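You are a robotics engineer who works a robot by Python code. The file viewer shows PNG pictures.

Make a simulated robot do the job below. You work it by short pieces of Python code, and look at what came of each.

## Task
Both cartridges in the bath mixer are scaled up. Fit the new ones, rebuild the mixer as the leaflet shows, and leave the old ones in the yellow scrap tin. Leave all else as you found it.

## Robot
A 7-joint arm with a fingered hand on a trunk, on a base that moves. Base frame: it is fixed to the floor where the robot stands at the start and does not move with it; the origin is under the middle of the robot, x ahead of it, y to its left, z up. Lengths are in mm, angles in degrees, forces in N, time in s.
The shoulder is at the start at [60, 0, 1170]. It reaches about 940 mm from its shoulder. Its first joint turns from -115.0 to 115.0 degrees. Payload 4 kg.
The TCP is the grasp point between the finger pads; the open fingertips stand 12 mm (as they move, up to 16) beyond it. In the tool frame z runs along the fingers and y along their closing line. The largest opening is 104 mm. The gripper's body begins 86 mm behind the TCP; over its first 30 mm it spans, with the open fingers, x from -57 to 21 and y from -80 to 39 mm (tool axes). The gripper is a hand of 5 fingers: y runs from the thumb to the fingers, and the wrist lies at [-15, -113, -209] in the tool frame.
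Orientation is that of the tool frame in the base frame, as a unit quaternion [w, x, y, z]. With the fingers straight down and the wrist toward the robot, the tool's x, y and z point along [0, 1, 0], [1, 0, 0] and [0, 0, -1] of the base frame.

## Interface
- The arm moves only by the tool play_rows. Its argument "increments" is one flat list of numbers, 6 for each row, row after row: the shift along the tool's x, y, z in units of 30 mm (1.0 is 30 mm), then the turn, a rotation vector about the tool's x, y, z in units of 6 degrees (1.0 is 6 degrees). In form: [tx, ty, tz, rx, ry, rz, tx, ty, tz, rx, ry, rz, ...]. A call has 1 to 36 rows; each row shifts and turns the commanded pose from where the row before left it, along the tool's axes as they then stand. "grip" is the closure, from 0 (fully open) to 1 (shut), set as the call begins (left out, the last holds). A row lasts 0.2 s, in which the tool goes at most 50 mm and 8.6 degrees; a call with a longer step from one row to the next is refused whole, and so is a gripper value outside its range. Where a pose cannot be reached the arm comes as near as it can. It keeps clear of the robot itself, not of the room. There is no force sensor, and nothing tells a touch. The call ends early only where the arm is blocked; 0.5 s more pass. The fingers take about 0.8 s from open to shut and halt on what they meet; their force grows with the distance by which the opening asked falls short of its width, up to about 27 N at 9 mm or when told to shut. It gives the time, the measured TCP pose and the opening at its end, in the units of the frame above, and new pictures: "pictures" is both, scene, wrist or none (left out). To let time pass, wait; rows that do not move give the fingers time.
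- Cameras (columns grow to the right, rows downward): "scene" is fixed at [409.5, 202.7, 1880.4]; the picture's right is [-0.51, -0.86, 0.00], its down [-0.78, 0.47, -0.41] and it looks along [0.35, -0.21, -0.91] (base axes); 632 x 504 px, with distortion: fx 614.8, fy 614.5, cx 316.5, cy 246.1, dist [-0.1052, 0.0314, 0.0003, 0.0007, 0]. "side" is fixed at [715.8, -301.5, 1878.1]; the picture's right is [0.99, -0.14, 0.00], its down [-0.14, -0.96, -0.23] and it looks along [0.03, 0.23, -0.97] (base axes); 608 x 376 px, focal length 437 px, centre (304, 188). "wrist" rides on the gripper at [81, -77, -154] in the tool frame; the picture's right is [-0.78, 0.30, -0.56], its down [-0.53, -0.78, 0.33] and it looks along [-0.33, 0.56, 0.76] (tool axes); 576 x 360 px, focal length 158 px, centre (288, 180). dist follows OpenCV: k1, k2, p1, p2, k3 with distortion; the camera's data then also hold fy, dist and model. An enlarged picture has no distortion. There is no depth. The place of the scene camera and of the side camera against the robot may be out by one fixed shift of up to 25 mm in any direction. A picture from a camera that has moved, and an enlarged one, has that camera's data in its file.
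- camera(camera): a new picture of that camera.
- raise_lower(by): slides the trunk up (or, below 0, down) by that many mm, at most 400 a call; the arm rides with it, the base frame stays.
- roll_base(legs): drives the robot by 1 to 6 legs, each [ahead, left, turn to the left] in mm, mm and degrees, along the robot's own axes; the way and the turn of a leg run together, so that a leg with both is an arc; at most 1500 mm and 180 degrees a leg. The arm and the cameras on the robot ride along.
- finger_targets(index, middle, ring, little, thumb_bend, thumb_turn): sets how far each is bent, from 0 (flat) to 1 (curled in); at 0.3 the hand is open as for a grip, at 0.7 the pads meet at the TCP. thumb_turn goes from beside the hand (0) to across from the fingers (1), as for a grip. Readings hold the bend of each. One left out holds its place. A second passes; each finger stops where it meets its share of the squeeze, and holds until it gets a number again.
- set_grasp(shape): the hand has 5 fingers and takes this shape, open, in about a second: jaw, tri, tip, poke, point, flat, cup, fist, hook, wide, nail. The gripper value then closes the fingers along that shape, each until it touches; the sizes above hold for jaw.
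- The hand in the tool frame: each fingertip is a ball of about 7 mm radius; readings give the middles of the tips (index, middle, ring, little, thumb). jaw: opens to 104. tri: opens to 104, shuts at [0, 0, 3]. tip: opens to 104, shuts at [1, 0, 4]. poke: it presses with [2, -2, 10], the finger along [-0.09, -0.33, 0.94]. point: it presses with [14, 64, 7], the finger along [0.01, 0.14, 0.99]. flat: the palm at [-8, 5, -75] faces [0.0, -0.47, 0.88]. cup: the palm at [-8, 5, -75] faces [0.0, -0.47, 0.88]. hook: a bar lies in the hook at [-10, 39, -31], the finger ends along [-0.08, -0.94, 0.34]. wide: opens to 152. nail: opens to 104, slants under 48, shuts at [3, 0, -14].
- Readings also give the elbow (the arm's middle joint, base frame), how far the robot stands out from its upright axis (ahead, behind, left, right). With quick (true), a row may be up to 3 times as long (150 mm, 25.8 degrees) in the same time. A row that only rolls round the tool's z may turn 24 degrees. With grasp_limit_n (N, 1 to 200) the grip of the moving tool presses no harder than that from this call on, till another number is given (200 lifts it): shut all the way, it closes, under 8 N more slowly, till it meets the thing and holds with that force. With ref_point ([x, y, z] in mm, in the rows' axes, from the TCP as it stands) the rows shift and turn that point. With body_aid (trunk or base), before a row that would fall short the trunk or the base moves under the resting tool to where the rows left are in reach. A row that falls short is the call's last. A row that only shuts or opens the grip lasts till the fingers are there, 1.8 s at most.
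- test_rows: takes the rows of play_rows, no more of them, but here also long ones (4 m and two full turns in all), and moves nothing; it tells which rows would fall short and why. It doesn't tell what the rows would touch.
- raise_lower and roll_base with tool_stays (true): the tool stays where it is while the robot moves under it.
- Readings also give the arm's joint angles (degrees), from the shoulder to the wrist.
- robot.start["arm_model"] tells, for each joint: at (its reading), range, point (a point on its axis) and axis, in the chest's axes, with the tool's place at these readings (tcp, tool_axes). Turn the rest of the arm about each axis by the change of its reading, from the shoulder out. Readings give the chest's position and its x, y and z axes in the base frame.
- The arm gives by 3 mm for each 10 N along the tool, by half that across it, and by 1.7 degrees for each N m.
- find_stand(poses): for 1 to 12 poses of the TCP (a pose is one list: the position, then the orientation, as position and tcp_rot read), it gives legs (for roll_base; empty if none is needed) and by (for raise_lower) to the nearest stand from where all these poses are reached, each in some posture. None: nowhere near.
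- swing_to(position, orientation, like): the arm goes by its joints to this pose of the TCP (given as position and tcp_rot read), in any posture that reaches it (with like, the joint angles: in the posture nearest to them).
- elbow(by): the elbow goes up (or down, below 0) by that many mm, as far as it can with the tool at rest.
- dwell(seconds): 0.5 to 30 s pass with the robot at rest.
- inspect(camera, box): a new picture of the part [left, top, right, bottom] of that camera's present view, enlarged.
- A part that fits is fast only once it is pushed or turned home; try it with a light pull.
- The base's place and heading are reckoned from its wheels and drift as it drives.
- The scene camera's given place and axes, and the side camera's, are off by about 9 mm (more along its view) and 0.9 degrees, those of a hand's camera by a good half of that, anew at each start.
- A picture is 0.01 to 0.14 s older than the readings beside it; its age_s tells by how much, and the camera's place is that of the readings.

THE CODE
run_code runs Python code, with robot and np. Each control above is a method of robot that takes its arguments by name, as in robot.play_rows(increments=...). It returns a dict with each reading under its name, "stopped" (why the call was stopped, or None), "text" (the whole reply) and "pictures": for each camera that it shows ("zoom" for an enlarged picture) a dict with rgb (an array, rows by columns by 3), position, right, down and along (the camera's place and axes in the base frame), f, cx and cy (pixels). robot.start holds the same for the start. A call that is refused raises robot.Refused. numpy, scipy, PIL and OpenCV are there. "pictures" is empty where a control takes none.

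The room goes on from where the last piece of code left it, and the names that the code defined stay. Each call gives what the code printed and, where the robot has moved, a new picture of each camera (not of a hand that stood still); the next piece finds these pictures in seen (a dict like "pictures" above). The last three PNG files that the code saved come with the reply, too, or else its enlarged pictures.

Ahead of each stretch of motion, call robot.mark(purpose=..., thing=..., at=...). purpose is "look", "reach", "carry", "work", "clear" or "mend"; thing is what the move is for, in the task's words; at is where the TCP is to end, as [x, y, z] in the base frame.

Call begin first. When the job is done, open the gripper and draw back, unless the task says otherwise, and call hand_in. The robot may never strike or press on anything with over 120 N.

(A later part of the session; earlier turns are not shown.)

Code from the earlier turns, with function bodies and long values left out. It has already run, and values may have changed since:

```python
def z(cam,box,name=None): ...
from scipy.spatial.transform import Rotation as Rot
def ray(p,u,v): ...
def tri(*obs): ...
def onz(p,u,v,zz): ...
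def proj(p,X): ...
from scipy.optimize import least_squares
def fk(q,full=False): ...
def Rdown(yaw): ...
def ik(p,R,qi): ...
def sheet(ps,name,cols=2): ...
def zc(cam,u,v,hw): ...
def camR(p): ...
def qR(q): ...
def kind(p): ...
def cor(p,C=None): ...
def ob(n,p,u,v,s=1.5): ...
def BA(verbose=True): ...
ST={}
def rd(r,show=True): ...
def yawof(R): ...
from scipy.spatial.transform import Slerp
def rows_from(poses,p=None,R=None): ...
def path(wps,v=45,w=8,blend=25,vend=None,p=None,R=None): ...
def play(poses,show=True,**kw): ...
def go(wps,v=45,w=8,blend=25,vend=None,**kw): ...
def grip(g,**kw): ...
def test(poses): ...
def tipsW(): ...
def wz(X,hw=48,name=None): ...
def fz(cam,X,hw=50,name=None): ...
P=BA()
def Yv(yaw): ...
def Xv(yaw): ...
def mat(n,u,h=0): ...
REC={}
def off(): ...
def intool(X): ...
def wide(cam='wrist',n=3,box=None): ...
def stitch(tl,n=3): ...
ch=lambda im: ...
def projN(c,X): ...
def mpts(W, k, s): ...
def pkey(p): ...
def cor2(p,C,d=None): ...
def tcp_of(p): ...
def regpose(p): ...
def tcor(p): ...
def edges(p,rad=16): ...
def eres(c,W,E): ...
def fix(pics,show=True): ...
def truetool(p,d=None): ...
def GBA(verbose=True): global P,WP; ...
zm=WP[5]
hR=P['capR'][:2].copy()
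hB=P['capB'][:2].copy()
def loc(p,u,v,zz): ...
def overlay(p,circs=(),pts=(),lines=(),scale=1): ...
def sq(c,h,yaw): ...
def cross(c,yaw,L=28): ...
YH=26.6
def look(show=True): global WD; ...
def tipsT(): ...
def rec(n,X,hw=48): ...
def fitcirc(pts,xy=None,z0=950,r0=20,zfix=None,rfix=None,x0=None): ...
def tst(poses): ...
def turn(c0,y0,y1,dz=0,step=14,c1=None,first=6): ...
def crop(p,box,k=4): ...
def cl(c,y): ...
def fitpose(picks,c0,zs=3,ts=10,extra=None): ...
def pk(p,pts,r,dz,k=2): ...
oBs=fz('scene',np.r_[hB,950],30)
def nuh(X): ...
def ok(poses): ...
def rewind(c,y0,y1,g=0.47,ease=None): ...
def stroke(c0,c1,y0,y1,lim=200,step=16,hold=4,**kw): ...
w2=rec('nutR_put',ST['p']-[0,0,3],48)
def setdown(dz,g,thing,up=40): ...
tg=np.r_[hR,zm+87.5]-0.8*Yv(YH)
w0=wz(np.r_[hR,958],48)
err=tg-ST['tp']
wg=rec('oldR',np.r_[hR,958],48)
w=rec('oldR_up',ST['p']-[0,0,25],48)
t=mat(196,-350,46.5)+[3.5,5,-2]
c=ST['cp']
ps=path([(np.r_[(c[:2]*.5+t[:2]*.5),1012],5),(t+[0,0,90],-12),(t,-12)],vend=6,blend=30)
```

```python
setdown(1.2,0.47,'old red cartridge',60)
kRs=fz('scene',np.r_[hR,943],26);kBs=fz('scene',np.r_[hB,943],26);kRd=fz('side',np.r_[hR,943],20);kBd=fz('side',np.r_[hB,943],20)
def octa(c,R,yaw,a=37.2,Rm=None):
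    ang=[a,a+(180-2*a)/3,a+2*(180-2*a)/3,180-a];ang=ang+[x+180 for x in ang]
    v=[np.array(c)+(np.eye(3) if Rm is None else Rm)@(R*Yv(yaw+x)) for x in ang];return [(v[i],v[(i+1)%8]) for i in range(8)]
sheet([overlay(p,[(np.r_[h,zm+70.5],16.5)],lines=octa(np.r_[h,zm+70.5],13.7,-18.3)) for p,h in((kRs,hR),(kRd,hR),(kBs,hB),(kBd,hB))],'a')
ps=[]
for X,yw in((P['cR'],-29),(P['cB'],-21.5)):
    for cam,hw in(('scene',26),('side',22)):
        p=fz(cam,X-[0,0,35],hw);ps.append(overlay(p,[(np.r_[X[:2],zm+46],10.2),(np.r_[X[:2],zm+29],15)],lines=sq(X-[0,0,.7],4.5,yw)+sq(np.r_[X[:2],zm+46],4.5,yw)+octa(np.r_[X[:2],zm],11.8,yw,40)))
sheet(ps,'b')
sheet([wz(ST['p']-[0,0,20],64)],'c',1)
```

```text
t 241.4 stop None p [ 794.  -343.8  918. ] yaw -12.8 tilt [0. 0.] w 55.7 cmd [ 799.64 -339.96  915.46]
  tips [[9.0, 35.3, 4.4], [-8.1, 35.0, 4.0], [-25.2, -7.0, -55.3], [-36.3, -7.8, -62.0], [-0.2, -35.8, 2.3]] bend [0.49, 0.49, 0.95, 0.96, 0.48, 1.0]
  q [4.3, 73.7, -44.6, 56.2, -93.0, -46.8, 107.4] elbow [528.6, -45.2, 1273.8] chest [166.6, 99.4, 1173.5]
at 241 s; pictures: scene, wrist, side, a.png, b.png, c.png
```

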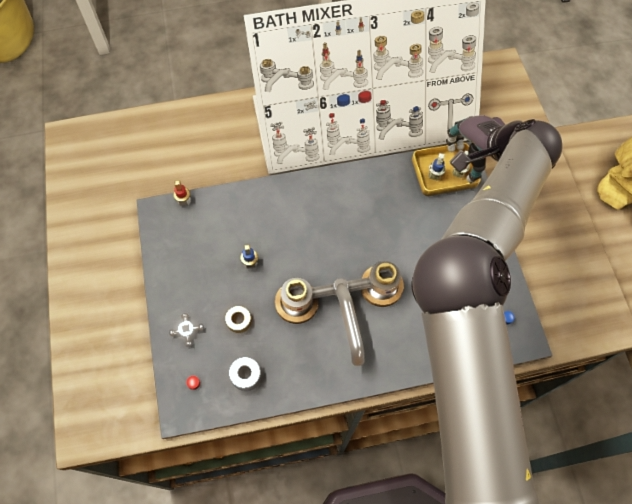

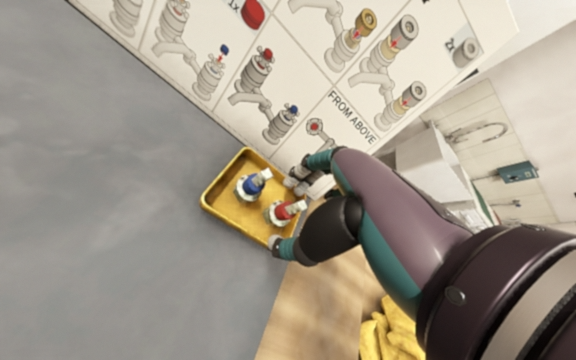

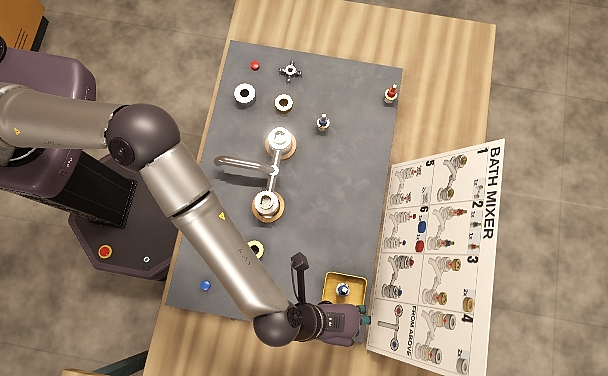

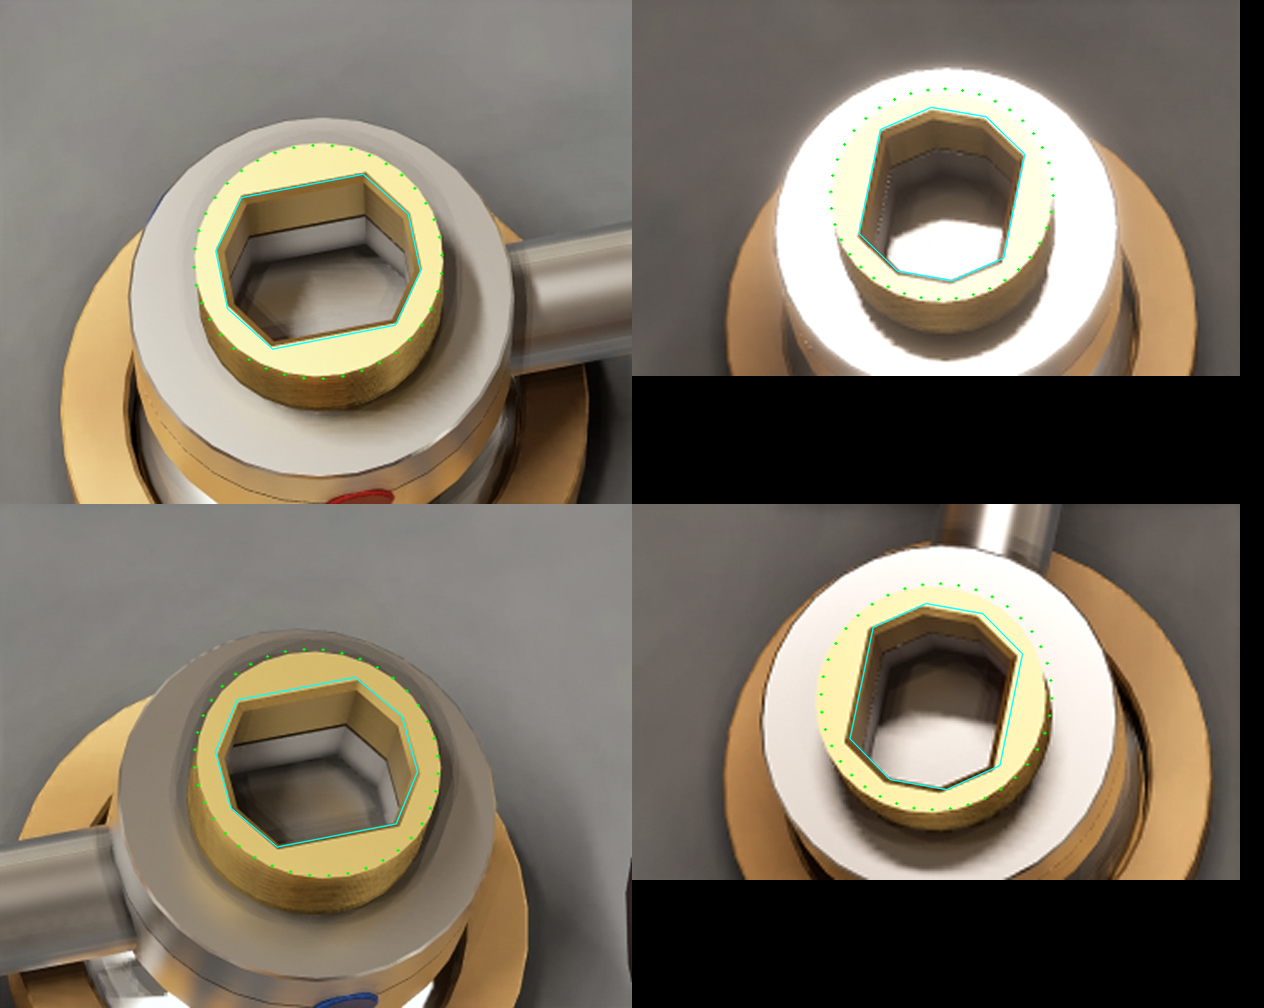

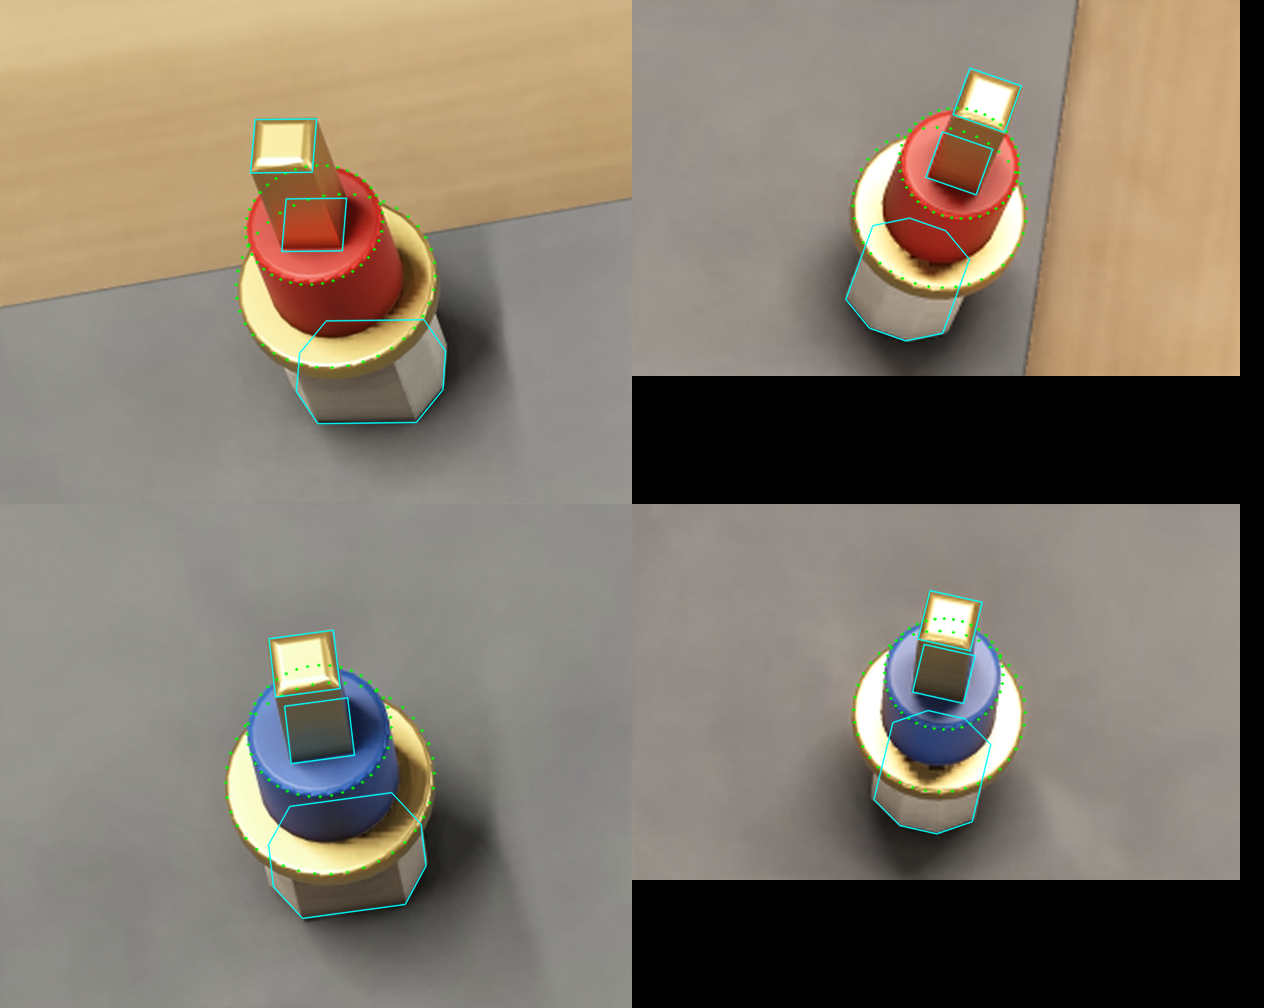

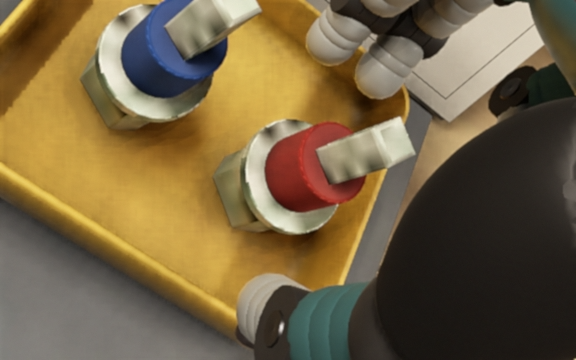

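```python
sockR=np.array([720.65,49.0]);sockB=np.array([672.8,-93.8])
YG=YH-3.2
tg=np.r_[P['cB'][:2],zm+43]-0.0*Yv(YG);t=tg+[1.5,3.5,-2.3]
robot.mark(purpose='reach',thing='new blue cartridge',at=tg.tolist())
c=ST['cp']
ps=path([(c+[0,0,70],None),(np.r_[c[:2]*.7+t[:2]*.3,995],0),(t+[0,0,62],YG+.7),(t,YG+.7)],blend=28,vend=7);ok(ps);play(ps)
o=look();w0=wz(tg,48)
err=tg-ST['tp'];print('err',err,ST['tR'].T@err)
sheet([overlay(w0,[(np.r_[tg[:2],zm+46],10.2),(np.r_[tg[:2],zm+29],15)],tipsT(),sq(P['cB']-[0,0,.7],4.5,-21.5))],'a')
```

```text
t 245.7 stop None p [828.1  84.2 914.9] yaw 23.1 tilt [0.06 0.1 ] w 55.7 cmd [828.15  86.71 912.86]
  tips [[9.0, 35.3, 4.4], [-8.1, 35.0, 4.0], [-25.2, -7.0, -55.3], [-36.3, -7.8, -62.0], [-0.2, -35.8, 2.3]] bend [0.49, 0.49, 0.95, 0.96, 0.48, 1.0]
  q [-34.4, 58.0, -33.6, 86.1, -87.1, -37.8, 84.1] elbow [501.4, 162.9, 1361.1] chest [165.7, 102.5, 1173.7]
fix [ 0.8  -0.95 -0.01  0.12 -0.06  0.1 ] sd [0.17 0.29 0.54 0.19 0.08 0.05] n [  0  19   0 124   3   0  23   0] med 0.13288498672400506
true [826.94  83.39 915.07] cmd-true [ 1.21  3.32 -2.2 ] yaw 23.28 tilt [ 0.01 -0.05]
err [-0.29 -0.18  0.1 ] [-0.05 -0.34 -0.1 ]
at 246 s; pictures: scene, wrist, side, a.png
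```

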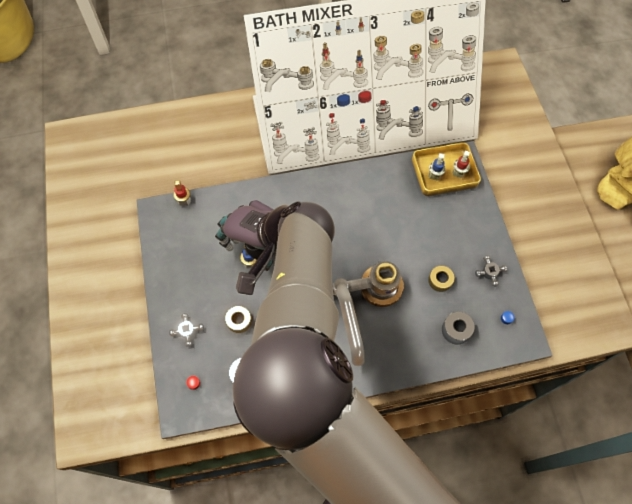

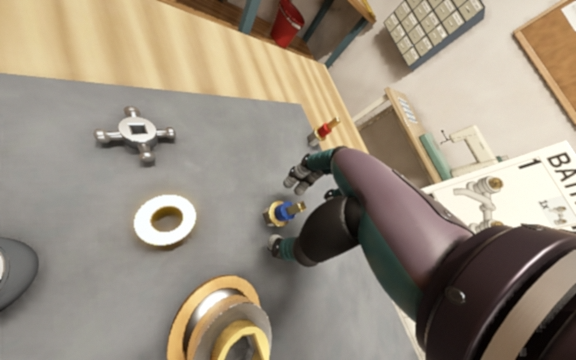

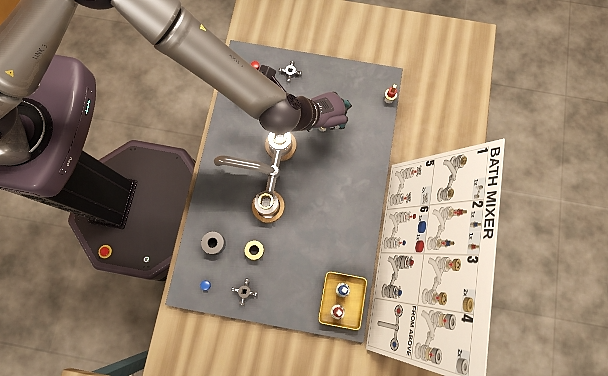

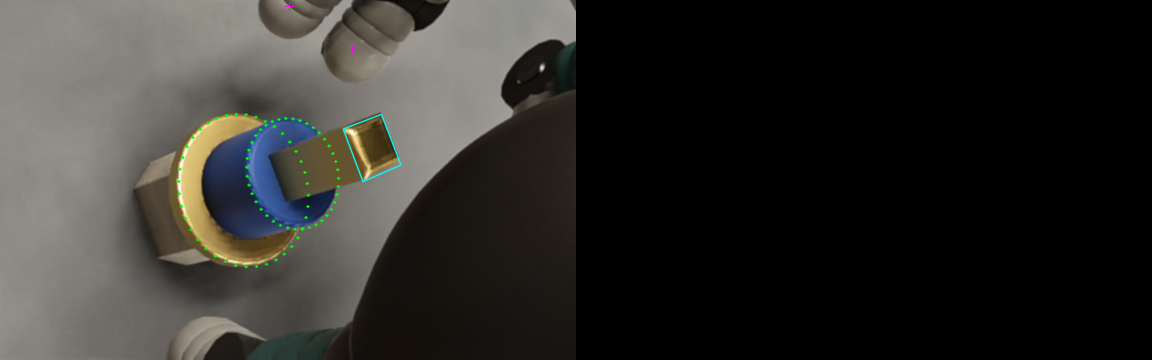

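```python
play([(ST['cp'],ST['cR'])]*6,grip=1.0,grasp_limit_n=15)
wg=wz(tg,48)
t=np.r_[sockB,zm+70.5+43+7]+[4,3.8,-2.3]
robot.mark(purpose='carry',thing='new blue cartridge',at=np.r_[sockB,zm+87].tolist())
c=ST['cp']
ps=path([(c+[0,0,92],None),(t+[0,0,18],YH+.7),(t,YH+.7)],blend=30,vend=7,v=40);ok(ps);play(ps)
o=look();w=wz(ST['tp']-[0,0,18],48);s_=fz('scene',ST['tp']-[0,0,20],36)
sheet([crop(w,(0,0,576,360),2)],'a',1);sheet([wg,s_],'b')
```

```text
t 249.2 stop None p [827.9  85.2 914.6] yaw 23.1 tilt [0.06 0.1 ] w 13.2 cmd [828.15  86.71 912.86]
  tips [[9.8, 12.9, 4.5], [-8.9, 7.6, 3.5], [-25.3, -5.2, -65.0], [-36.6, -6.4, -69.6], [0.2, -15.3, 2.0]] bend [0.65, 0.7, 1.0, 1.0, 0.63, 1.0]
  q [-34.3, 58.0, -33.6, 86.0, -87.1, -37.8, 84.1] elbow [504.9, 161.4, 1360.9] chest [165.7, 102.4, 1173.7]
t 252.3 stop None p [674.4 -91.8 992.3] yaw 26.4 tilt [0.06 0.1 ] w 12.1 cmd [676.8  -90.   990.36]
  tips [[9.8, 12.9, 4.5], [-8.9, 7.6, 3.5], [-25.0, -3.3, -65.8], [-36.9, -5.2, -72.0], [-1.1, -15.1, 2.1]] bend [0.66, 0.7, 1.0, 1.0, 0.63, 1.0]
  q [-16.7, 41.9, -42.0, 104.1, -97.5, -57.2, 63.0] elbow [453.6, 73.5, 1433.7] chest [164.9, 99.2, 1174.0]
fix [-0.68 -0.08  1.35  0.05  0.   -0.01] sd [0.19 0.33 0.16 0.04 0.04 0.02] n [105  55  42 138  10   4  11  23] med 0.11649683580545923
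true [673.39 -93.7  993.23] cmd-true [ 3.41  3.7  -2.87] yaw 26.62 tilt [ 0.   -0.08]
at 252 s; pictures: scene, wrist, side, a.png, b.png
```

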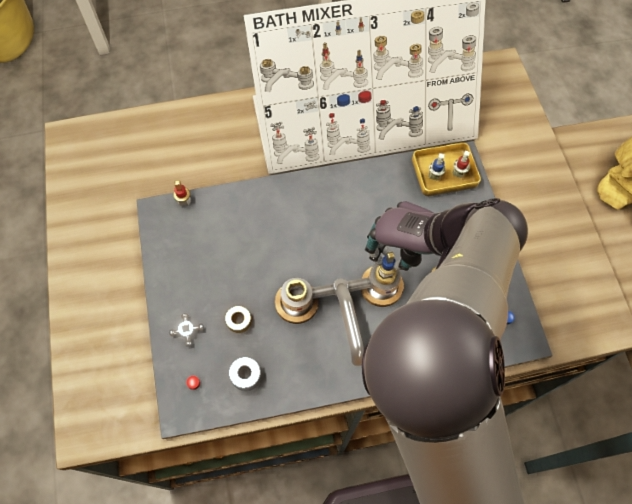

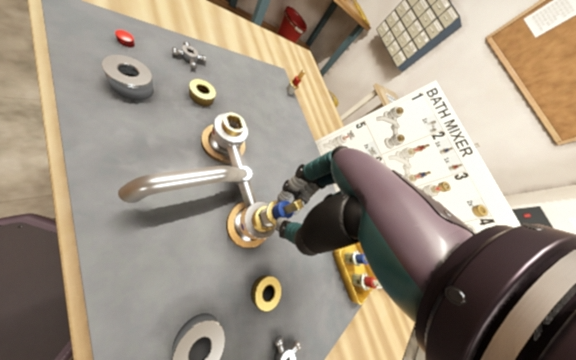

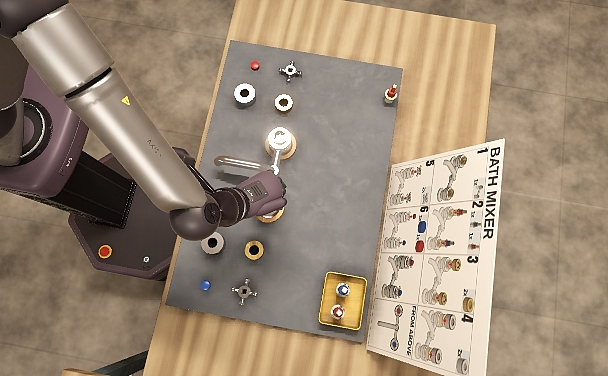

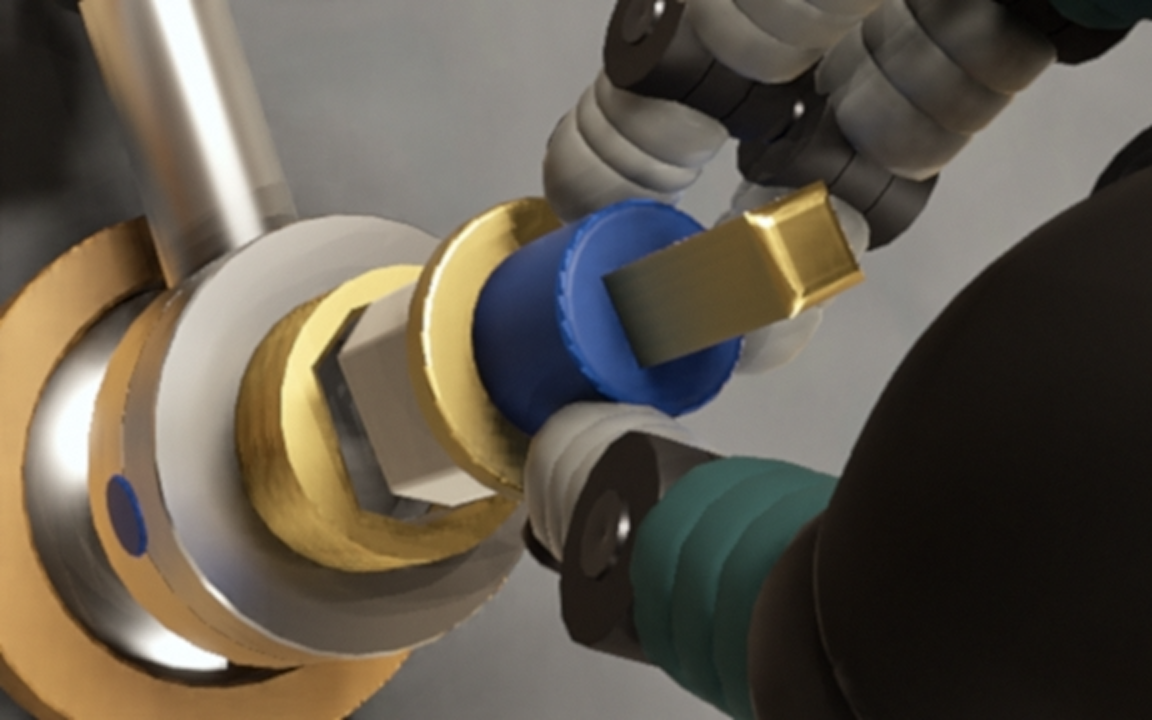

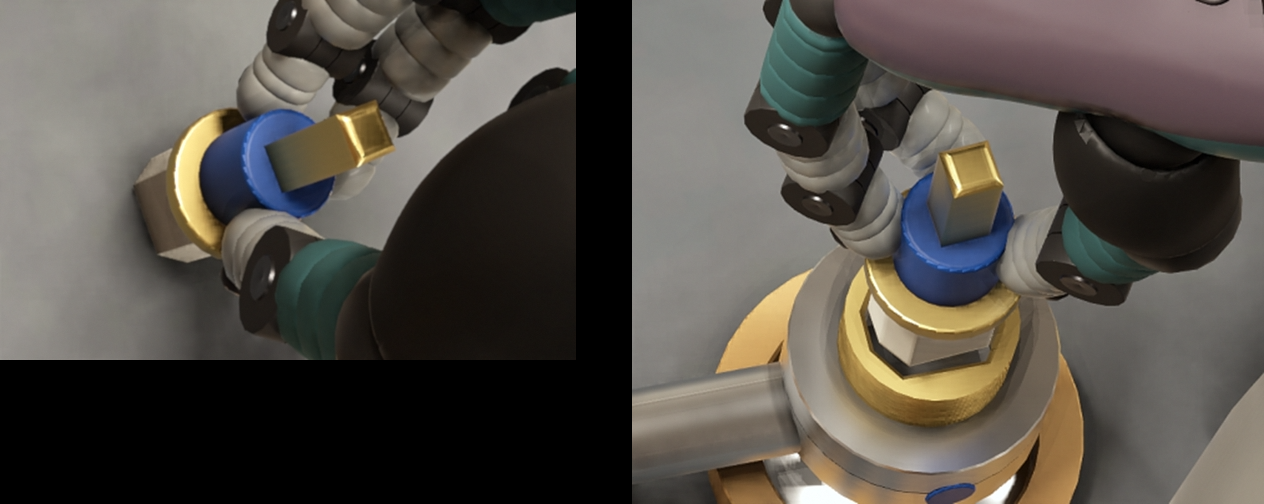

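```python
def fit6(picks,c0,yaw0,sp=(5,5,5),sr=(10,10,10),show=True):
    """picks: (pic,u,v,point in the part's frame)"""
    cs=[tcor(p) for p,_,_,_ in picks];R0=Rot.from_euler('z',yaw0,degrees=True).as_matrix()
    def un(x): return x[:3],Rot.from_rotvec(np.radians(x[3:])).as_matrix()@R0
    def f(x):
        c,R=un(x)
        return np.r_[np.concatenate([(proj(cc,c+R@np.array(m))-[u+.5,v+.5])/1.2 for cc,(p,u,v,m) in zip(cs,picks)]),(x[:3]-c0)/sp,x[3:]/sr]
    s=least_squares(f,np.r_[c0,0,0,0]);c,R=un(s.x);sd=np.sqrt(np.diag(np.linalg.inv(s.jac.T@s.jac)))
    if show: print('centre',c,'h %.1f'%(c[2]-zm),'in tool',ST['tR'].T@(c-ST['tp']),'rot',s.x[3:],'sd',sd,'\n  res',np.round(s.fun[:-6]*1.2,1))
    return c,R
def p2(p,lst,k=1,du=0,dv=0): return [(p,(u-du+.5)/k-.5,(v-dv+.5)/k-.5,m) for (u,v),m in lst]
def pol(r,a,h): return r*Yv(a)+[0,0,h]
FL,BL,BR,FR=[np.array(x,float) for x in((-4.5,4.5,0),(4.5,4.5,0),(4.5,-4.5,0),(-4.5,-4.5,0))];H=lambda h:np.array([0,0,h])
pw=p2(w,[((748,212),FL+H(69.4)),((822,181),BL+H(69.4)),((864,277),BR+H(69.4)),((792,316),FR+H(69.4)),((605,277),FL+H(46)),((644,368),FR+H(46)),((339,359),pol(11.8,140,0)),((395,495),pol(11.8,220,0)),((449,506),pol(11.8,253.3,0))],2)
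pS=p2(s_,[((941,151),BL+H(69.4)),((988,141),BR+H(69.4)),((1002,183),FR+H(69.4)),((955,195),FL+H(69.4)),((942,245),FL+H(46)),((990,236),FR+H(46)),((912,363),pol(11.8,140,0)),((992,348),pol(11.8,220,0)),((880,333),pol(11.8,106.7,0))],1,632)
c,R=fit6(pw+pS,ST['tp']-[0,0,43],-18.3)
fit6(pw,ST['tp']-[0,0,43],-18.3,sp=(5,5,.7))
print('socket from wrist',[loc(w,(u+.5)/2-.5,(v+.5)/2-.5,zm+70.5)-pol(13.7,-18.3+a,0) for (u,v),a in (((313,369),142.8),((361,509),217.2),((352,310),107.6))])
print('socket from scene',[loc(s_,u-632,v,zm+70.5)-pol(13.7,-18.3+a,0) for (u,v),a in (((905,378),142.8),((994,361),217.2),((873,350),107.6))])
def cartl(c,R): 
    L=[(c+R@a,c+R@b) for a,b in sq(H(69.4),4.5,0)+octa(H(0),11.8,0,40)];return L
sheet([overlay(p,[(c+R@H(46),10.2,R),(c+R@H(29),15,R)],lines=cartl(c,R)+octa(np.r_[sockB,zm+70.5],13.7,-18.3)) for p in (w,s_)],'a')
```

```text
centre [671.91 -93.09 950.11] h 77.9 in tool [ 1.24 -1.1  43.12] rot [-2.08  0.02  0.71] sd [0.14 0.13 0.28 0.12 0.12 0.46] 
  res [-0.2 -0.8  2.  -0.3  1.9  1.9 -0.9 -0.6 -1.2 -0.3 -2.3  1.2  2.9  0.4
 -0.6 -0.3  0.6  0.9 -1.4 -1.4  1.4 -2.1  1.2  2.4 -1.8  1.2 -0.5  0.5
  0.4 -1.1 -1.8 -0.8 -2.6 -3.   2.9  5.6]
centre [672.   -92.75 949.61] h 77.4 in tool [ 1.5  -0.87 43.62] rot [-1.7   0.31  2.69] sd [0.32 0.22 0.62 0.18 0.24 0.71] 
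  res [-0.2  0.1  0.9 -1.   1.9  0.5  0.2 -0.4 -1.9  0.1 -1.8  0.9  1.   1.
 -0.6 -0.7  0.6 -0.5]
socket from wrist [array([672.97, -93.94, 942.66]), array([673.29, -93.53, 942.66]), array([672.95, -93.99, 942.66])]
socket from scene [array([673.11, -94.05, 942.66]), array([672.87, -94.6 , 942.66]), array([672.89, -94.3 , 942.66])]
at 252 s; pictures: a.png
```

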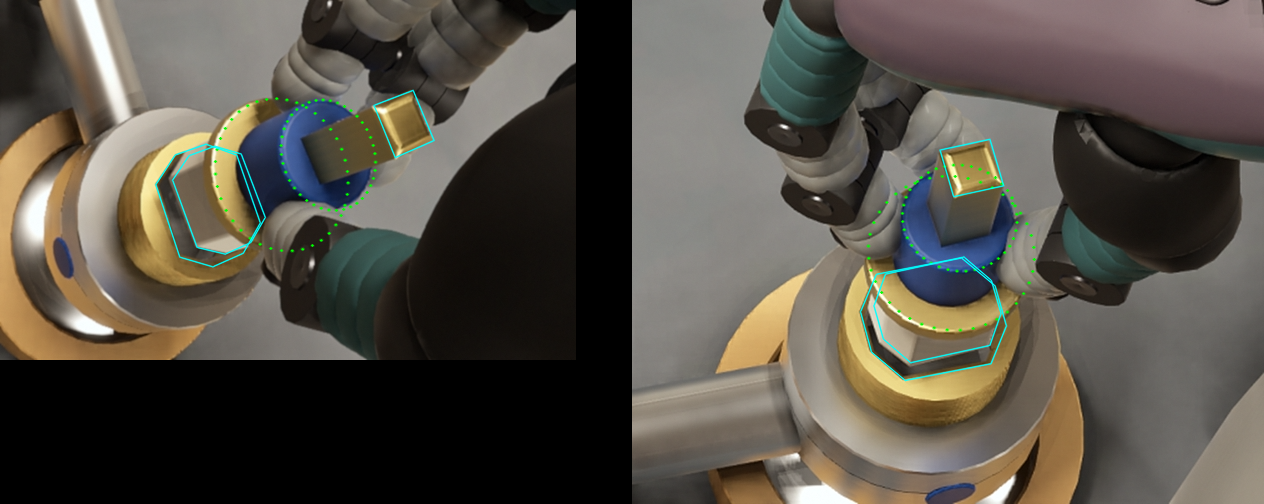

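```python
def align(c,rotv,ct):
    """commanded pose that turns the held part by -rotv about its point c and brings c to ct"""
    Rd=Rot.from_rotvec(-np.radians(rotv)).as_matrix()
    return ST['cp']+(np.array(ct)+Rd@(ST['tp']-c)-ST['tp']),Rd@ST['cR']
c=np.array([671.95,-92.95,949.9])
p1,R1=align(c,[-1.9,0.1,1.5],[673.0,-94.0,zm+73.5])
play([((ST['cp']+p1)/2,Slerp([0,1],Rot.from_matrix([ST['cR'],R1]))(.6).as_matrix()),(p1,R1)]+[(p1-[0,0,k],R1) for k in (2,4.5,7,9.5)])
look();w=wz(ST['tp']-[0,0,18],48);s_=fz('scene',ST['tp']-[0,0,20],36)
sheet([w,s_],'a')
```

```text
t 254.1 stop None p [676.6 -94.4 980.2] yaw 24.9 tilt [ 1.82 -0.35] w 12.1 cmd [677.74 -92.52 976.58]
  tips [[7.9, 12.8, 3.5], [-9.7, 7.7, 4.3], [-25.0, -3.3, -65.8], [-36.9, -5.2, -72.0], [-1.0, -15.8, 2.1]] bend [0.66, 0.7, 1.0, 1.0, 0.63, 1.0]
  q [-14.6, 43.8, -40.5, 103.9, -94.8, -57.9, 61.9] elbow [459.7, 63.7, 1426.4] chest [165.1, 99.0, 1174.0]
fix [-1.33 -0.08  0.01  0.04 -0.02  0.05] sd [0.18 0.31 0.16 0.04 0.04 0.02] n [102  53  40 136   9   4  10  23] med 0.10735517848998603
true [674.07 -96.19 980.27] cmd-true [ 3.66  3.67 -3.69] yaw 25.13 tilt [ 1.89 -0.51]
at 254 s; pictures: scene, wrist, side, a.png
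```

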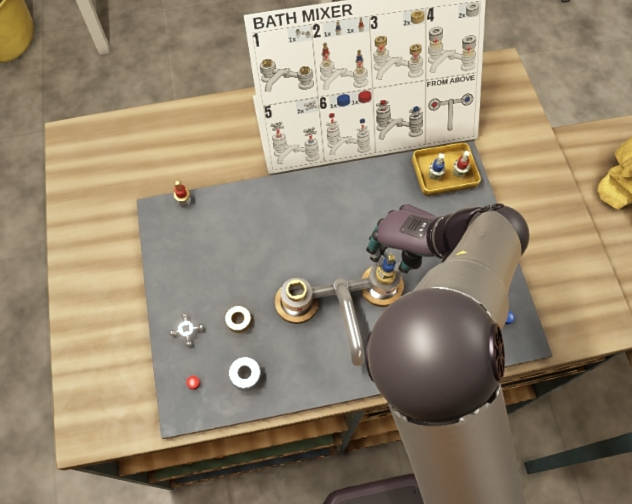

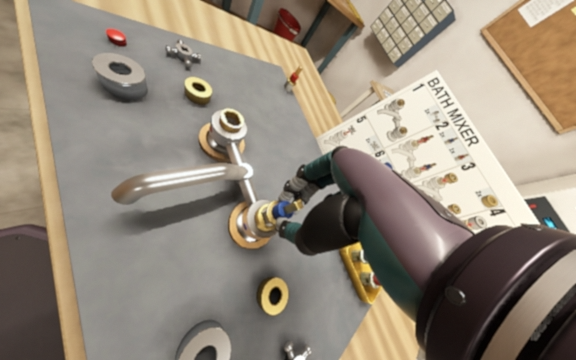

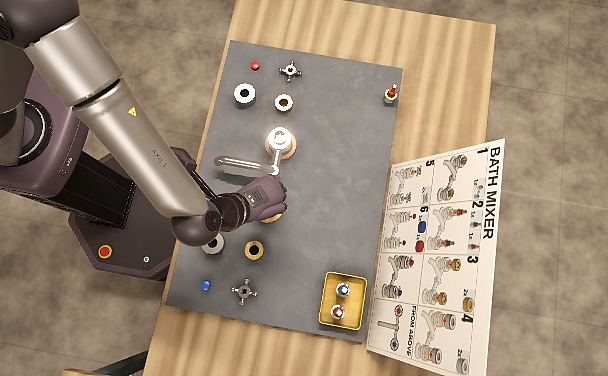

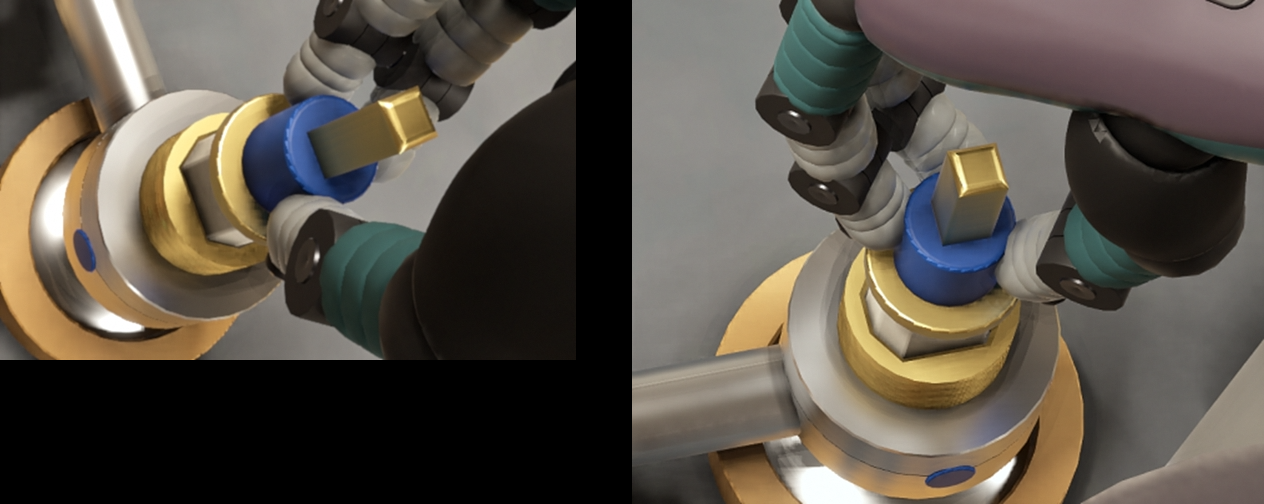

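```python
robot.mark(purpose='work',thing='new blue cartridge',at=np.r_[sockB,zm+87].tolist())
go([(ST['cp']-[0,0,24],None)],v=5,vend=3)
look();w=wz(ST['tp']-[0,0,5],48);s_=fz('scene',np.r_[hB,950],30)
c=np.r_[673.0,-94.0,zm+44.6]
sheet([overlay(w,[(c+H(46),10.2),(c+H(29),15)],lines=sq(c+H(69.4),4.5,-18.3)),w,s_,oBs],'a')
```

```text
t 255.4 stop None p [675.9 -94.  959.9] yaw 25.0 tilt [ 1.95 -0.56] w 11.0 cmd [677.74 -92.52 952.58]
  tips [[7.9, 12.8, 3.5], [-9.7, 7.7, 4.3], [-25.0, -3.3, -65.8], [-36.9, -5.2, -72.0], [-0.9, -14.6, 2.4]] bend [0.66, 0.7, 1.0, 1.0, 0.63, 1.0]
  q [-13.6, 46.3, -39.0, 104.0, -92.0, -57.2, 58.9] elbow [469.9, 59.7, 1416.1] chest [164.6, 99.2, 1174.2]
fix [-0.37 -1.26 -0.23  0.03 -0.05 -0.1 ] sd [0.17 0.28 0.14 0.04 0.04 0.02] n [ 91  60  36 116   9   4   9  23] med 0.10584706995398493
true [674.34 -95.89 960.53] cmd-true [ 3.4   3.37 -7.95] yaw 25.20 tilt [ 1.81 -0.67]
at 255 s; pictures: scene, wrist, side, a.png
```

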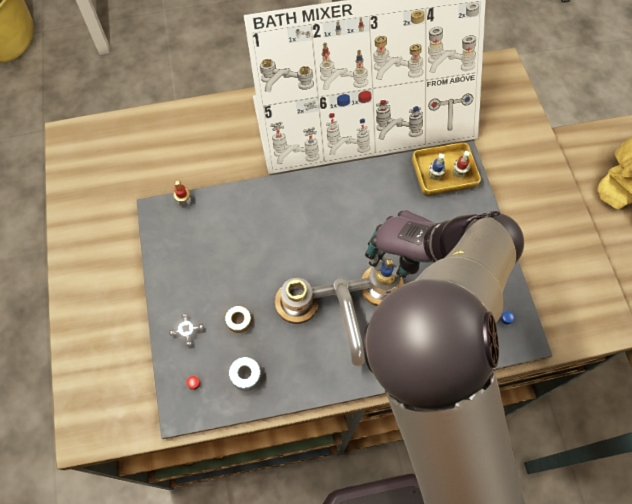

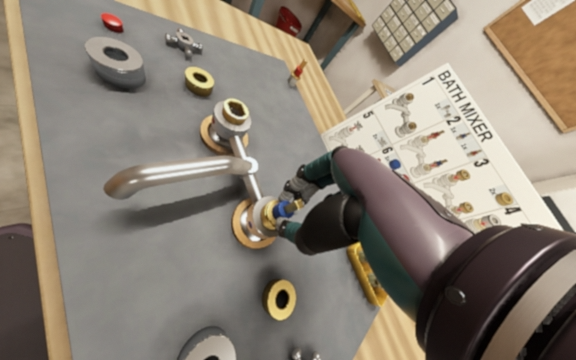

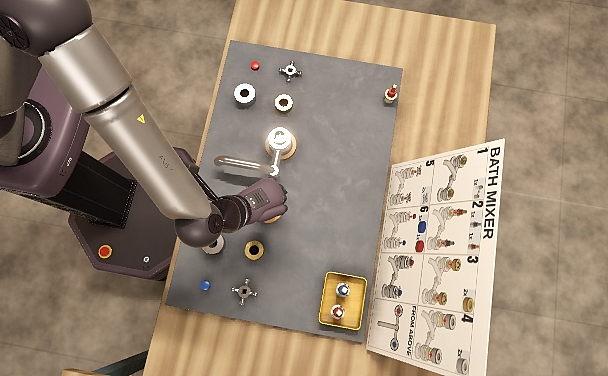

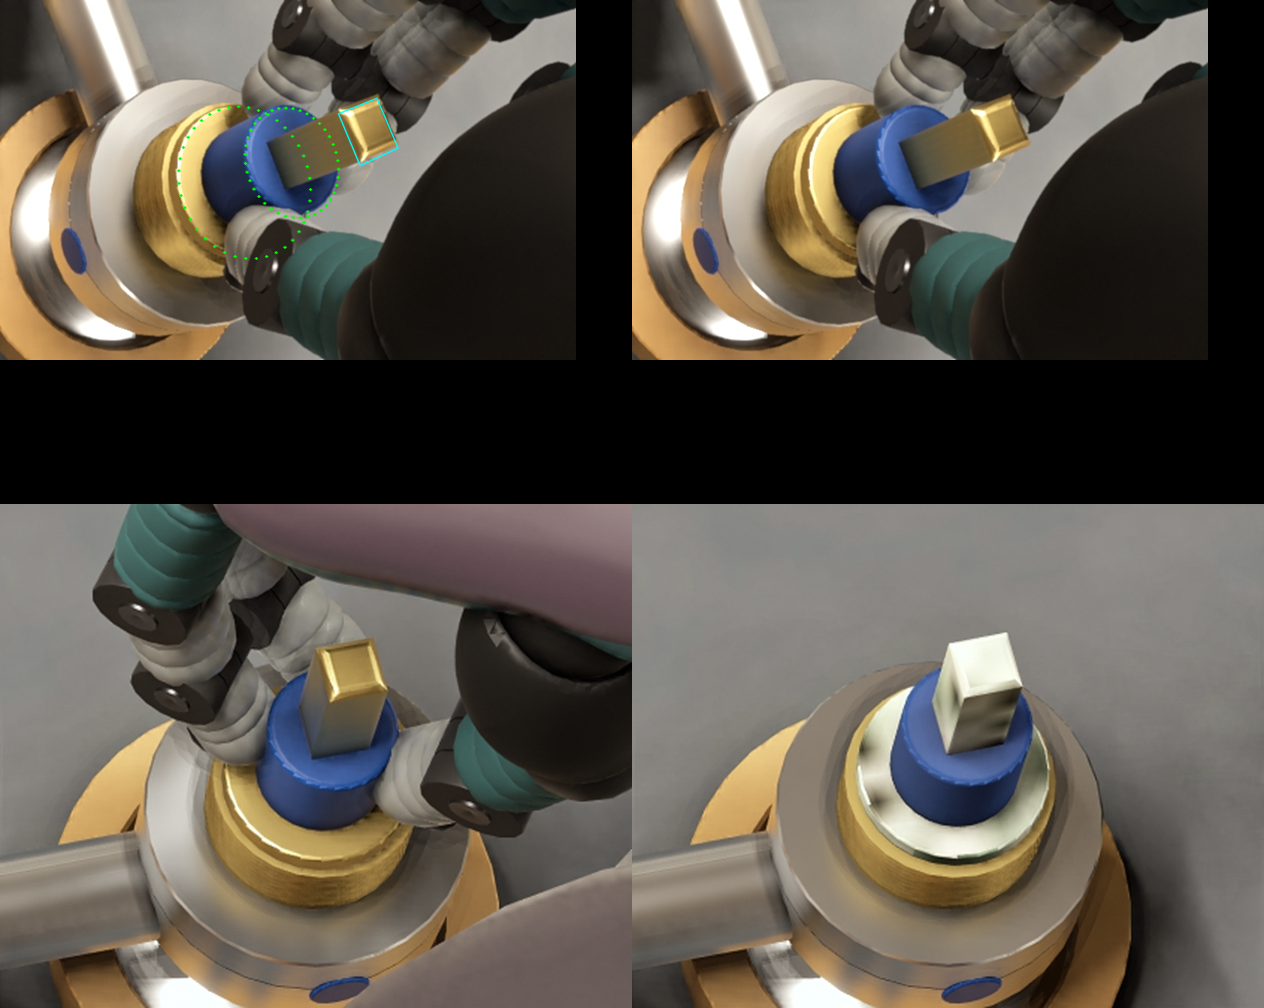

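```python
robot.mark(purpose='clear',thing='new blue cartridge',at=(ST['cp']+[0,0,55]).tolist())
c=ST['cp']+[0,0,4.5]
play([(c,ST['cR'])]*4,grip=0.47)
YG=YH-10.7
tg=np.r_[P['cR'][:2],zm+43]+0.4*Xv(YG);t=tg+[1.5,3.3,-2.0]
robot.mark(purpose='reach',thing='new red cartridge',at=tg.tolist())
c=ST['cp']
ps=path([(c+[0,0,55],None),(np.r_[c[:2]*.6+t[:2]*.4,1012],YH),(t+[0,0,62],YG+.7),(t,YG+.7)],blend=22,vend=7);ok(ps);play(ps)
o=look();w0=wz(tg,48)
err=tg-ST['tp'];print('err',err,ST['tR'].T@err)
sheet([overlay(w0,[(np.r_[P['cR'][:2],zm+46],10.2),(np.r_[P['cR'][:2],zm+29],15)],tipsT(),sq(P['cR']-[0,0,.7],4.5,-29)),fz('scene',np.r_[hB,950],30),fz('side',np.r_[hB,950],26)],'a')
```

```text
t 256.9 stop None p [674.9 -93.3 961.3] yaw 25.0 tilt [ 2.07 -0.37] w 55.5 cmd [677.74 -92.52 957.08]
  tips [[8.5, 35.5, 4.3], [-8.3, 35.2, 4.1], [-25.0, -7.8, -57.1], [-35.7, -8.4, -63.3], [-0.3, -36.4, 3.0]] bend [0.48, 0.48, 0.96, 0.97, 0.49, 1.0]
  q [-13.7, 46.1, -39.0, 104.1, -92.2, -57.2, 59.3] elbow [470.3, 61.0, 1418.1] chest [165.0, 99.1, 1174.0]
t 260.6 stop None p [1002.1  129.5  916.6] yaw 15.7 tilt [0.32 0.04] w 55.5 cmd [999.78 136.02 913.16]
  tips [[8.5, 35.5, 4.3], [-8.3, 35.2, 4.1], [-25.1, -6.9, -55.8], [-35.7, -7.8, -62.2], [-0.3, -36.4, 3.0]] bend [0.48, 0.49, 0.95, 0.96, 0.49, 1.0]
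  q [-29.7, 83.3, -46.9, 31.0, -107.8, -44.1, 140.4] elbow [558.6, 150.0, 1213.7] chest [166.4, 101.0, 1174.8]
fix [ 0.08  0.1   0.07  0.18 -0.21  0.04] sd [1.45 0.41 2.03 0.22 0.21 0.1 ] n [ 0 55  0 69  0  0  0  0] med 0.1586664244474838
true [1001.08  127.6   916.14] cmd-true [-1.3   8.41 -2.98] yaw 15.82 tilt [ 0.29 -0.2 ]
err [-2.8   5.11 -0.98] [ 5.68 -1.3   0.99]
at 261 s; pictures: scene, wrist, side, a.png
```

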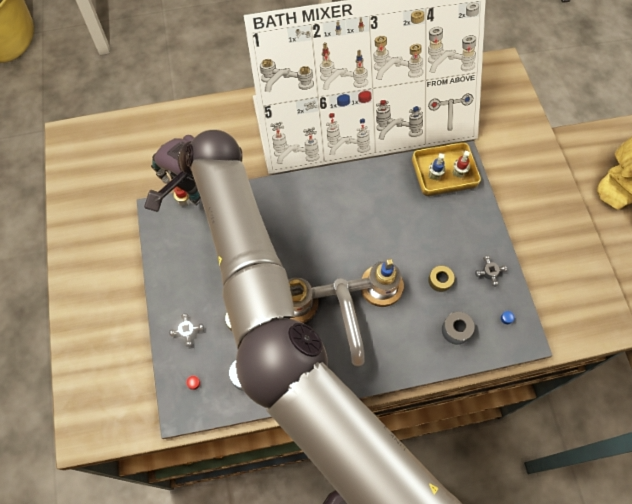

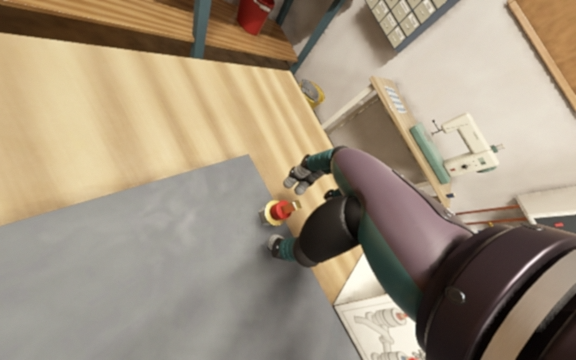

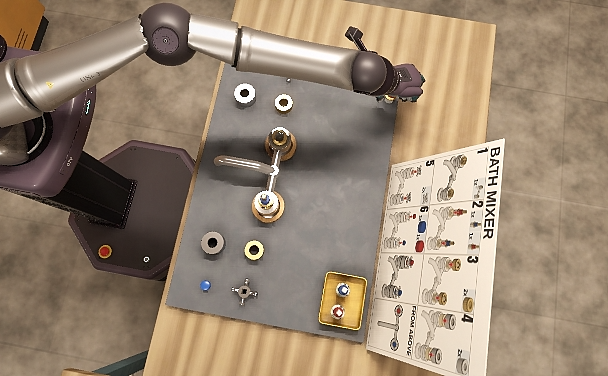

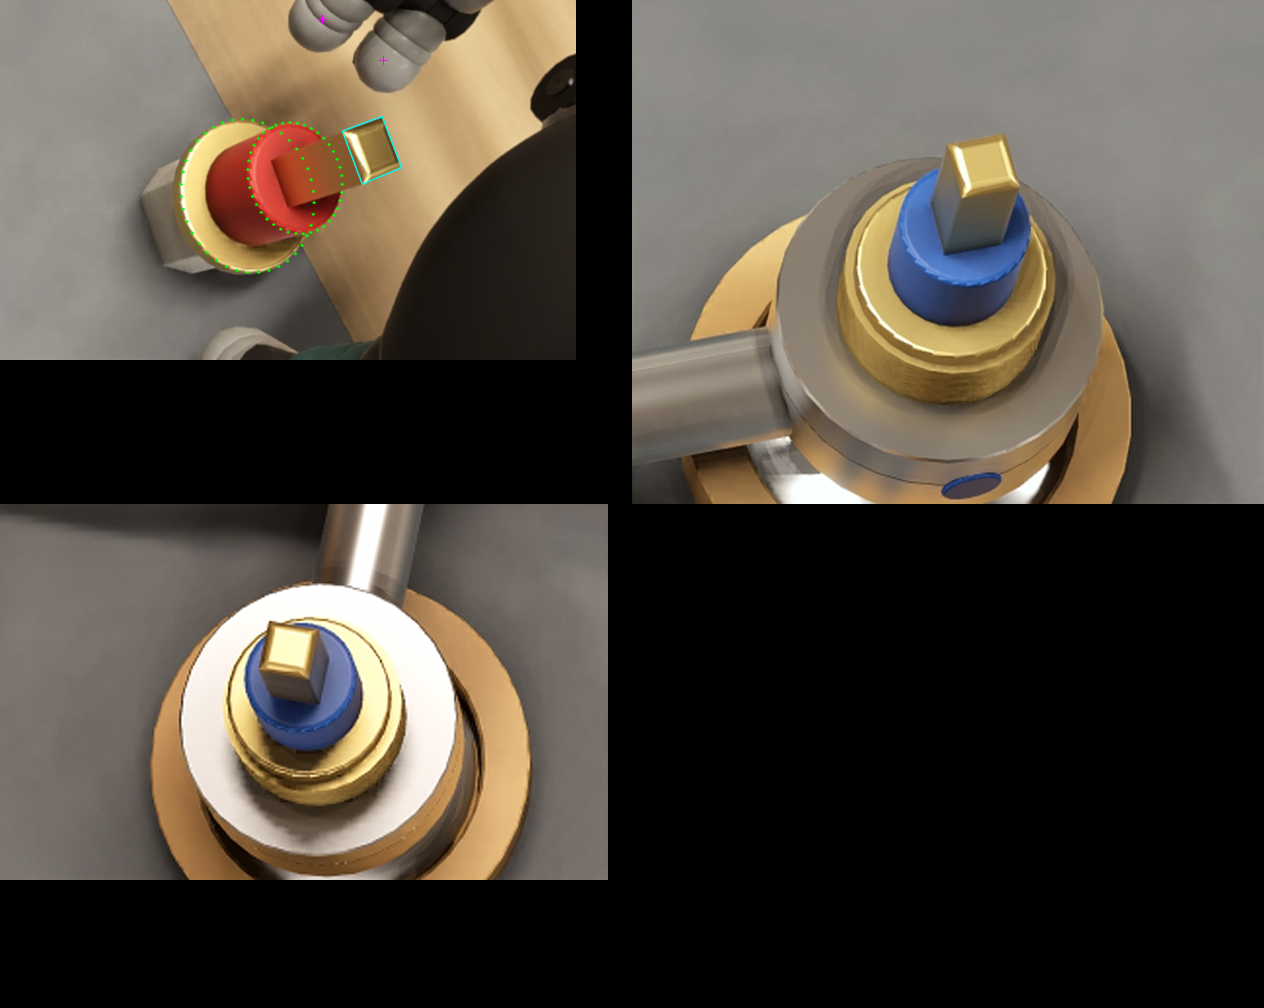

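```python
def resync():
    ST['cp']=ST['tp'].copy();ST['cR']=ST['R'].copy()
resync()
go([(tg,YG)],v=5,vend=4)
o=look();w0=wz(tg,48)
err=tg-ST['tp'];print('err',err,ST['tR'].T@err)
sheet([overlay(w0,[(np.r_[P['cR'][:2],zm+46],10.2),(np.r_[P['cR'][:2],zm+29],15)],tipsT(),sq(P['cR']-[0,0,.7],4.5,-29)),overlay(fz('scene',tg,30),pts=tipsT()),overlay(fz('side',tg,26),pts=tipsT())],'a')
```

```text
t 261.5 stop None p [998.4 134.5 914.3] yaw 16.3 tilt [-0.55 -0.16] w 55.5 cmd [998.28 132.72 915.16]
  tips [[8.5, 35.5, 4.3], [-8.3, 35.2, 4.1], [-25.1, -6.9, -55.8], [-35.7, -7.8, -62.2], [-0.3, -36.4, 3.0]] bend [0.48, 0.49, 0.95, 0.96, 0.49, 1.0]
  q [-30.9, 83.0, -47.0, 32.5, -107.8, -43.4, 139.6] elbow [559.2, 155.3, 1217.2] chest [166.4, 101.2, 1174.8]
fix [-1.69  0.03 -1.24  0.18 -0.15 -0.03] sd [1.49 0.35 2.01 0.22 0.22 0.1 ] n [ 0 55  0 71  0  0  0  0] med 0.1640521867534524
true [997.87 133.47 914.69] cmd-true [ 0.41 -0.75  0.48] yaw 16.32 tilt [-0.45 -0.32]
err [ 0.41 -0.75  0.48] [-0.84  0.19 -0.47]
at 261 s; pictures: scene, wrist, side, a.png
```

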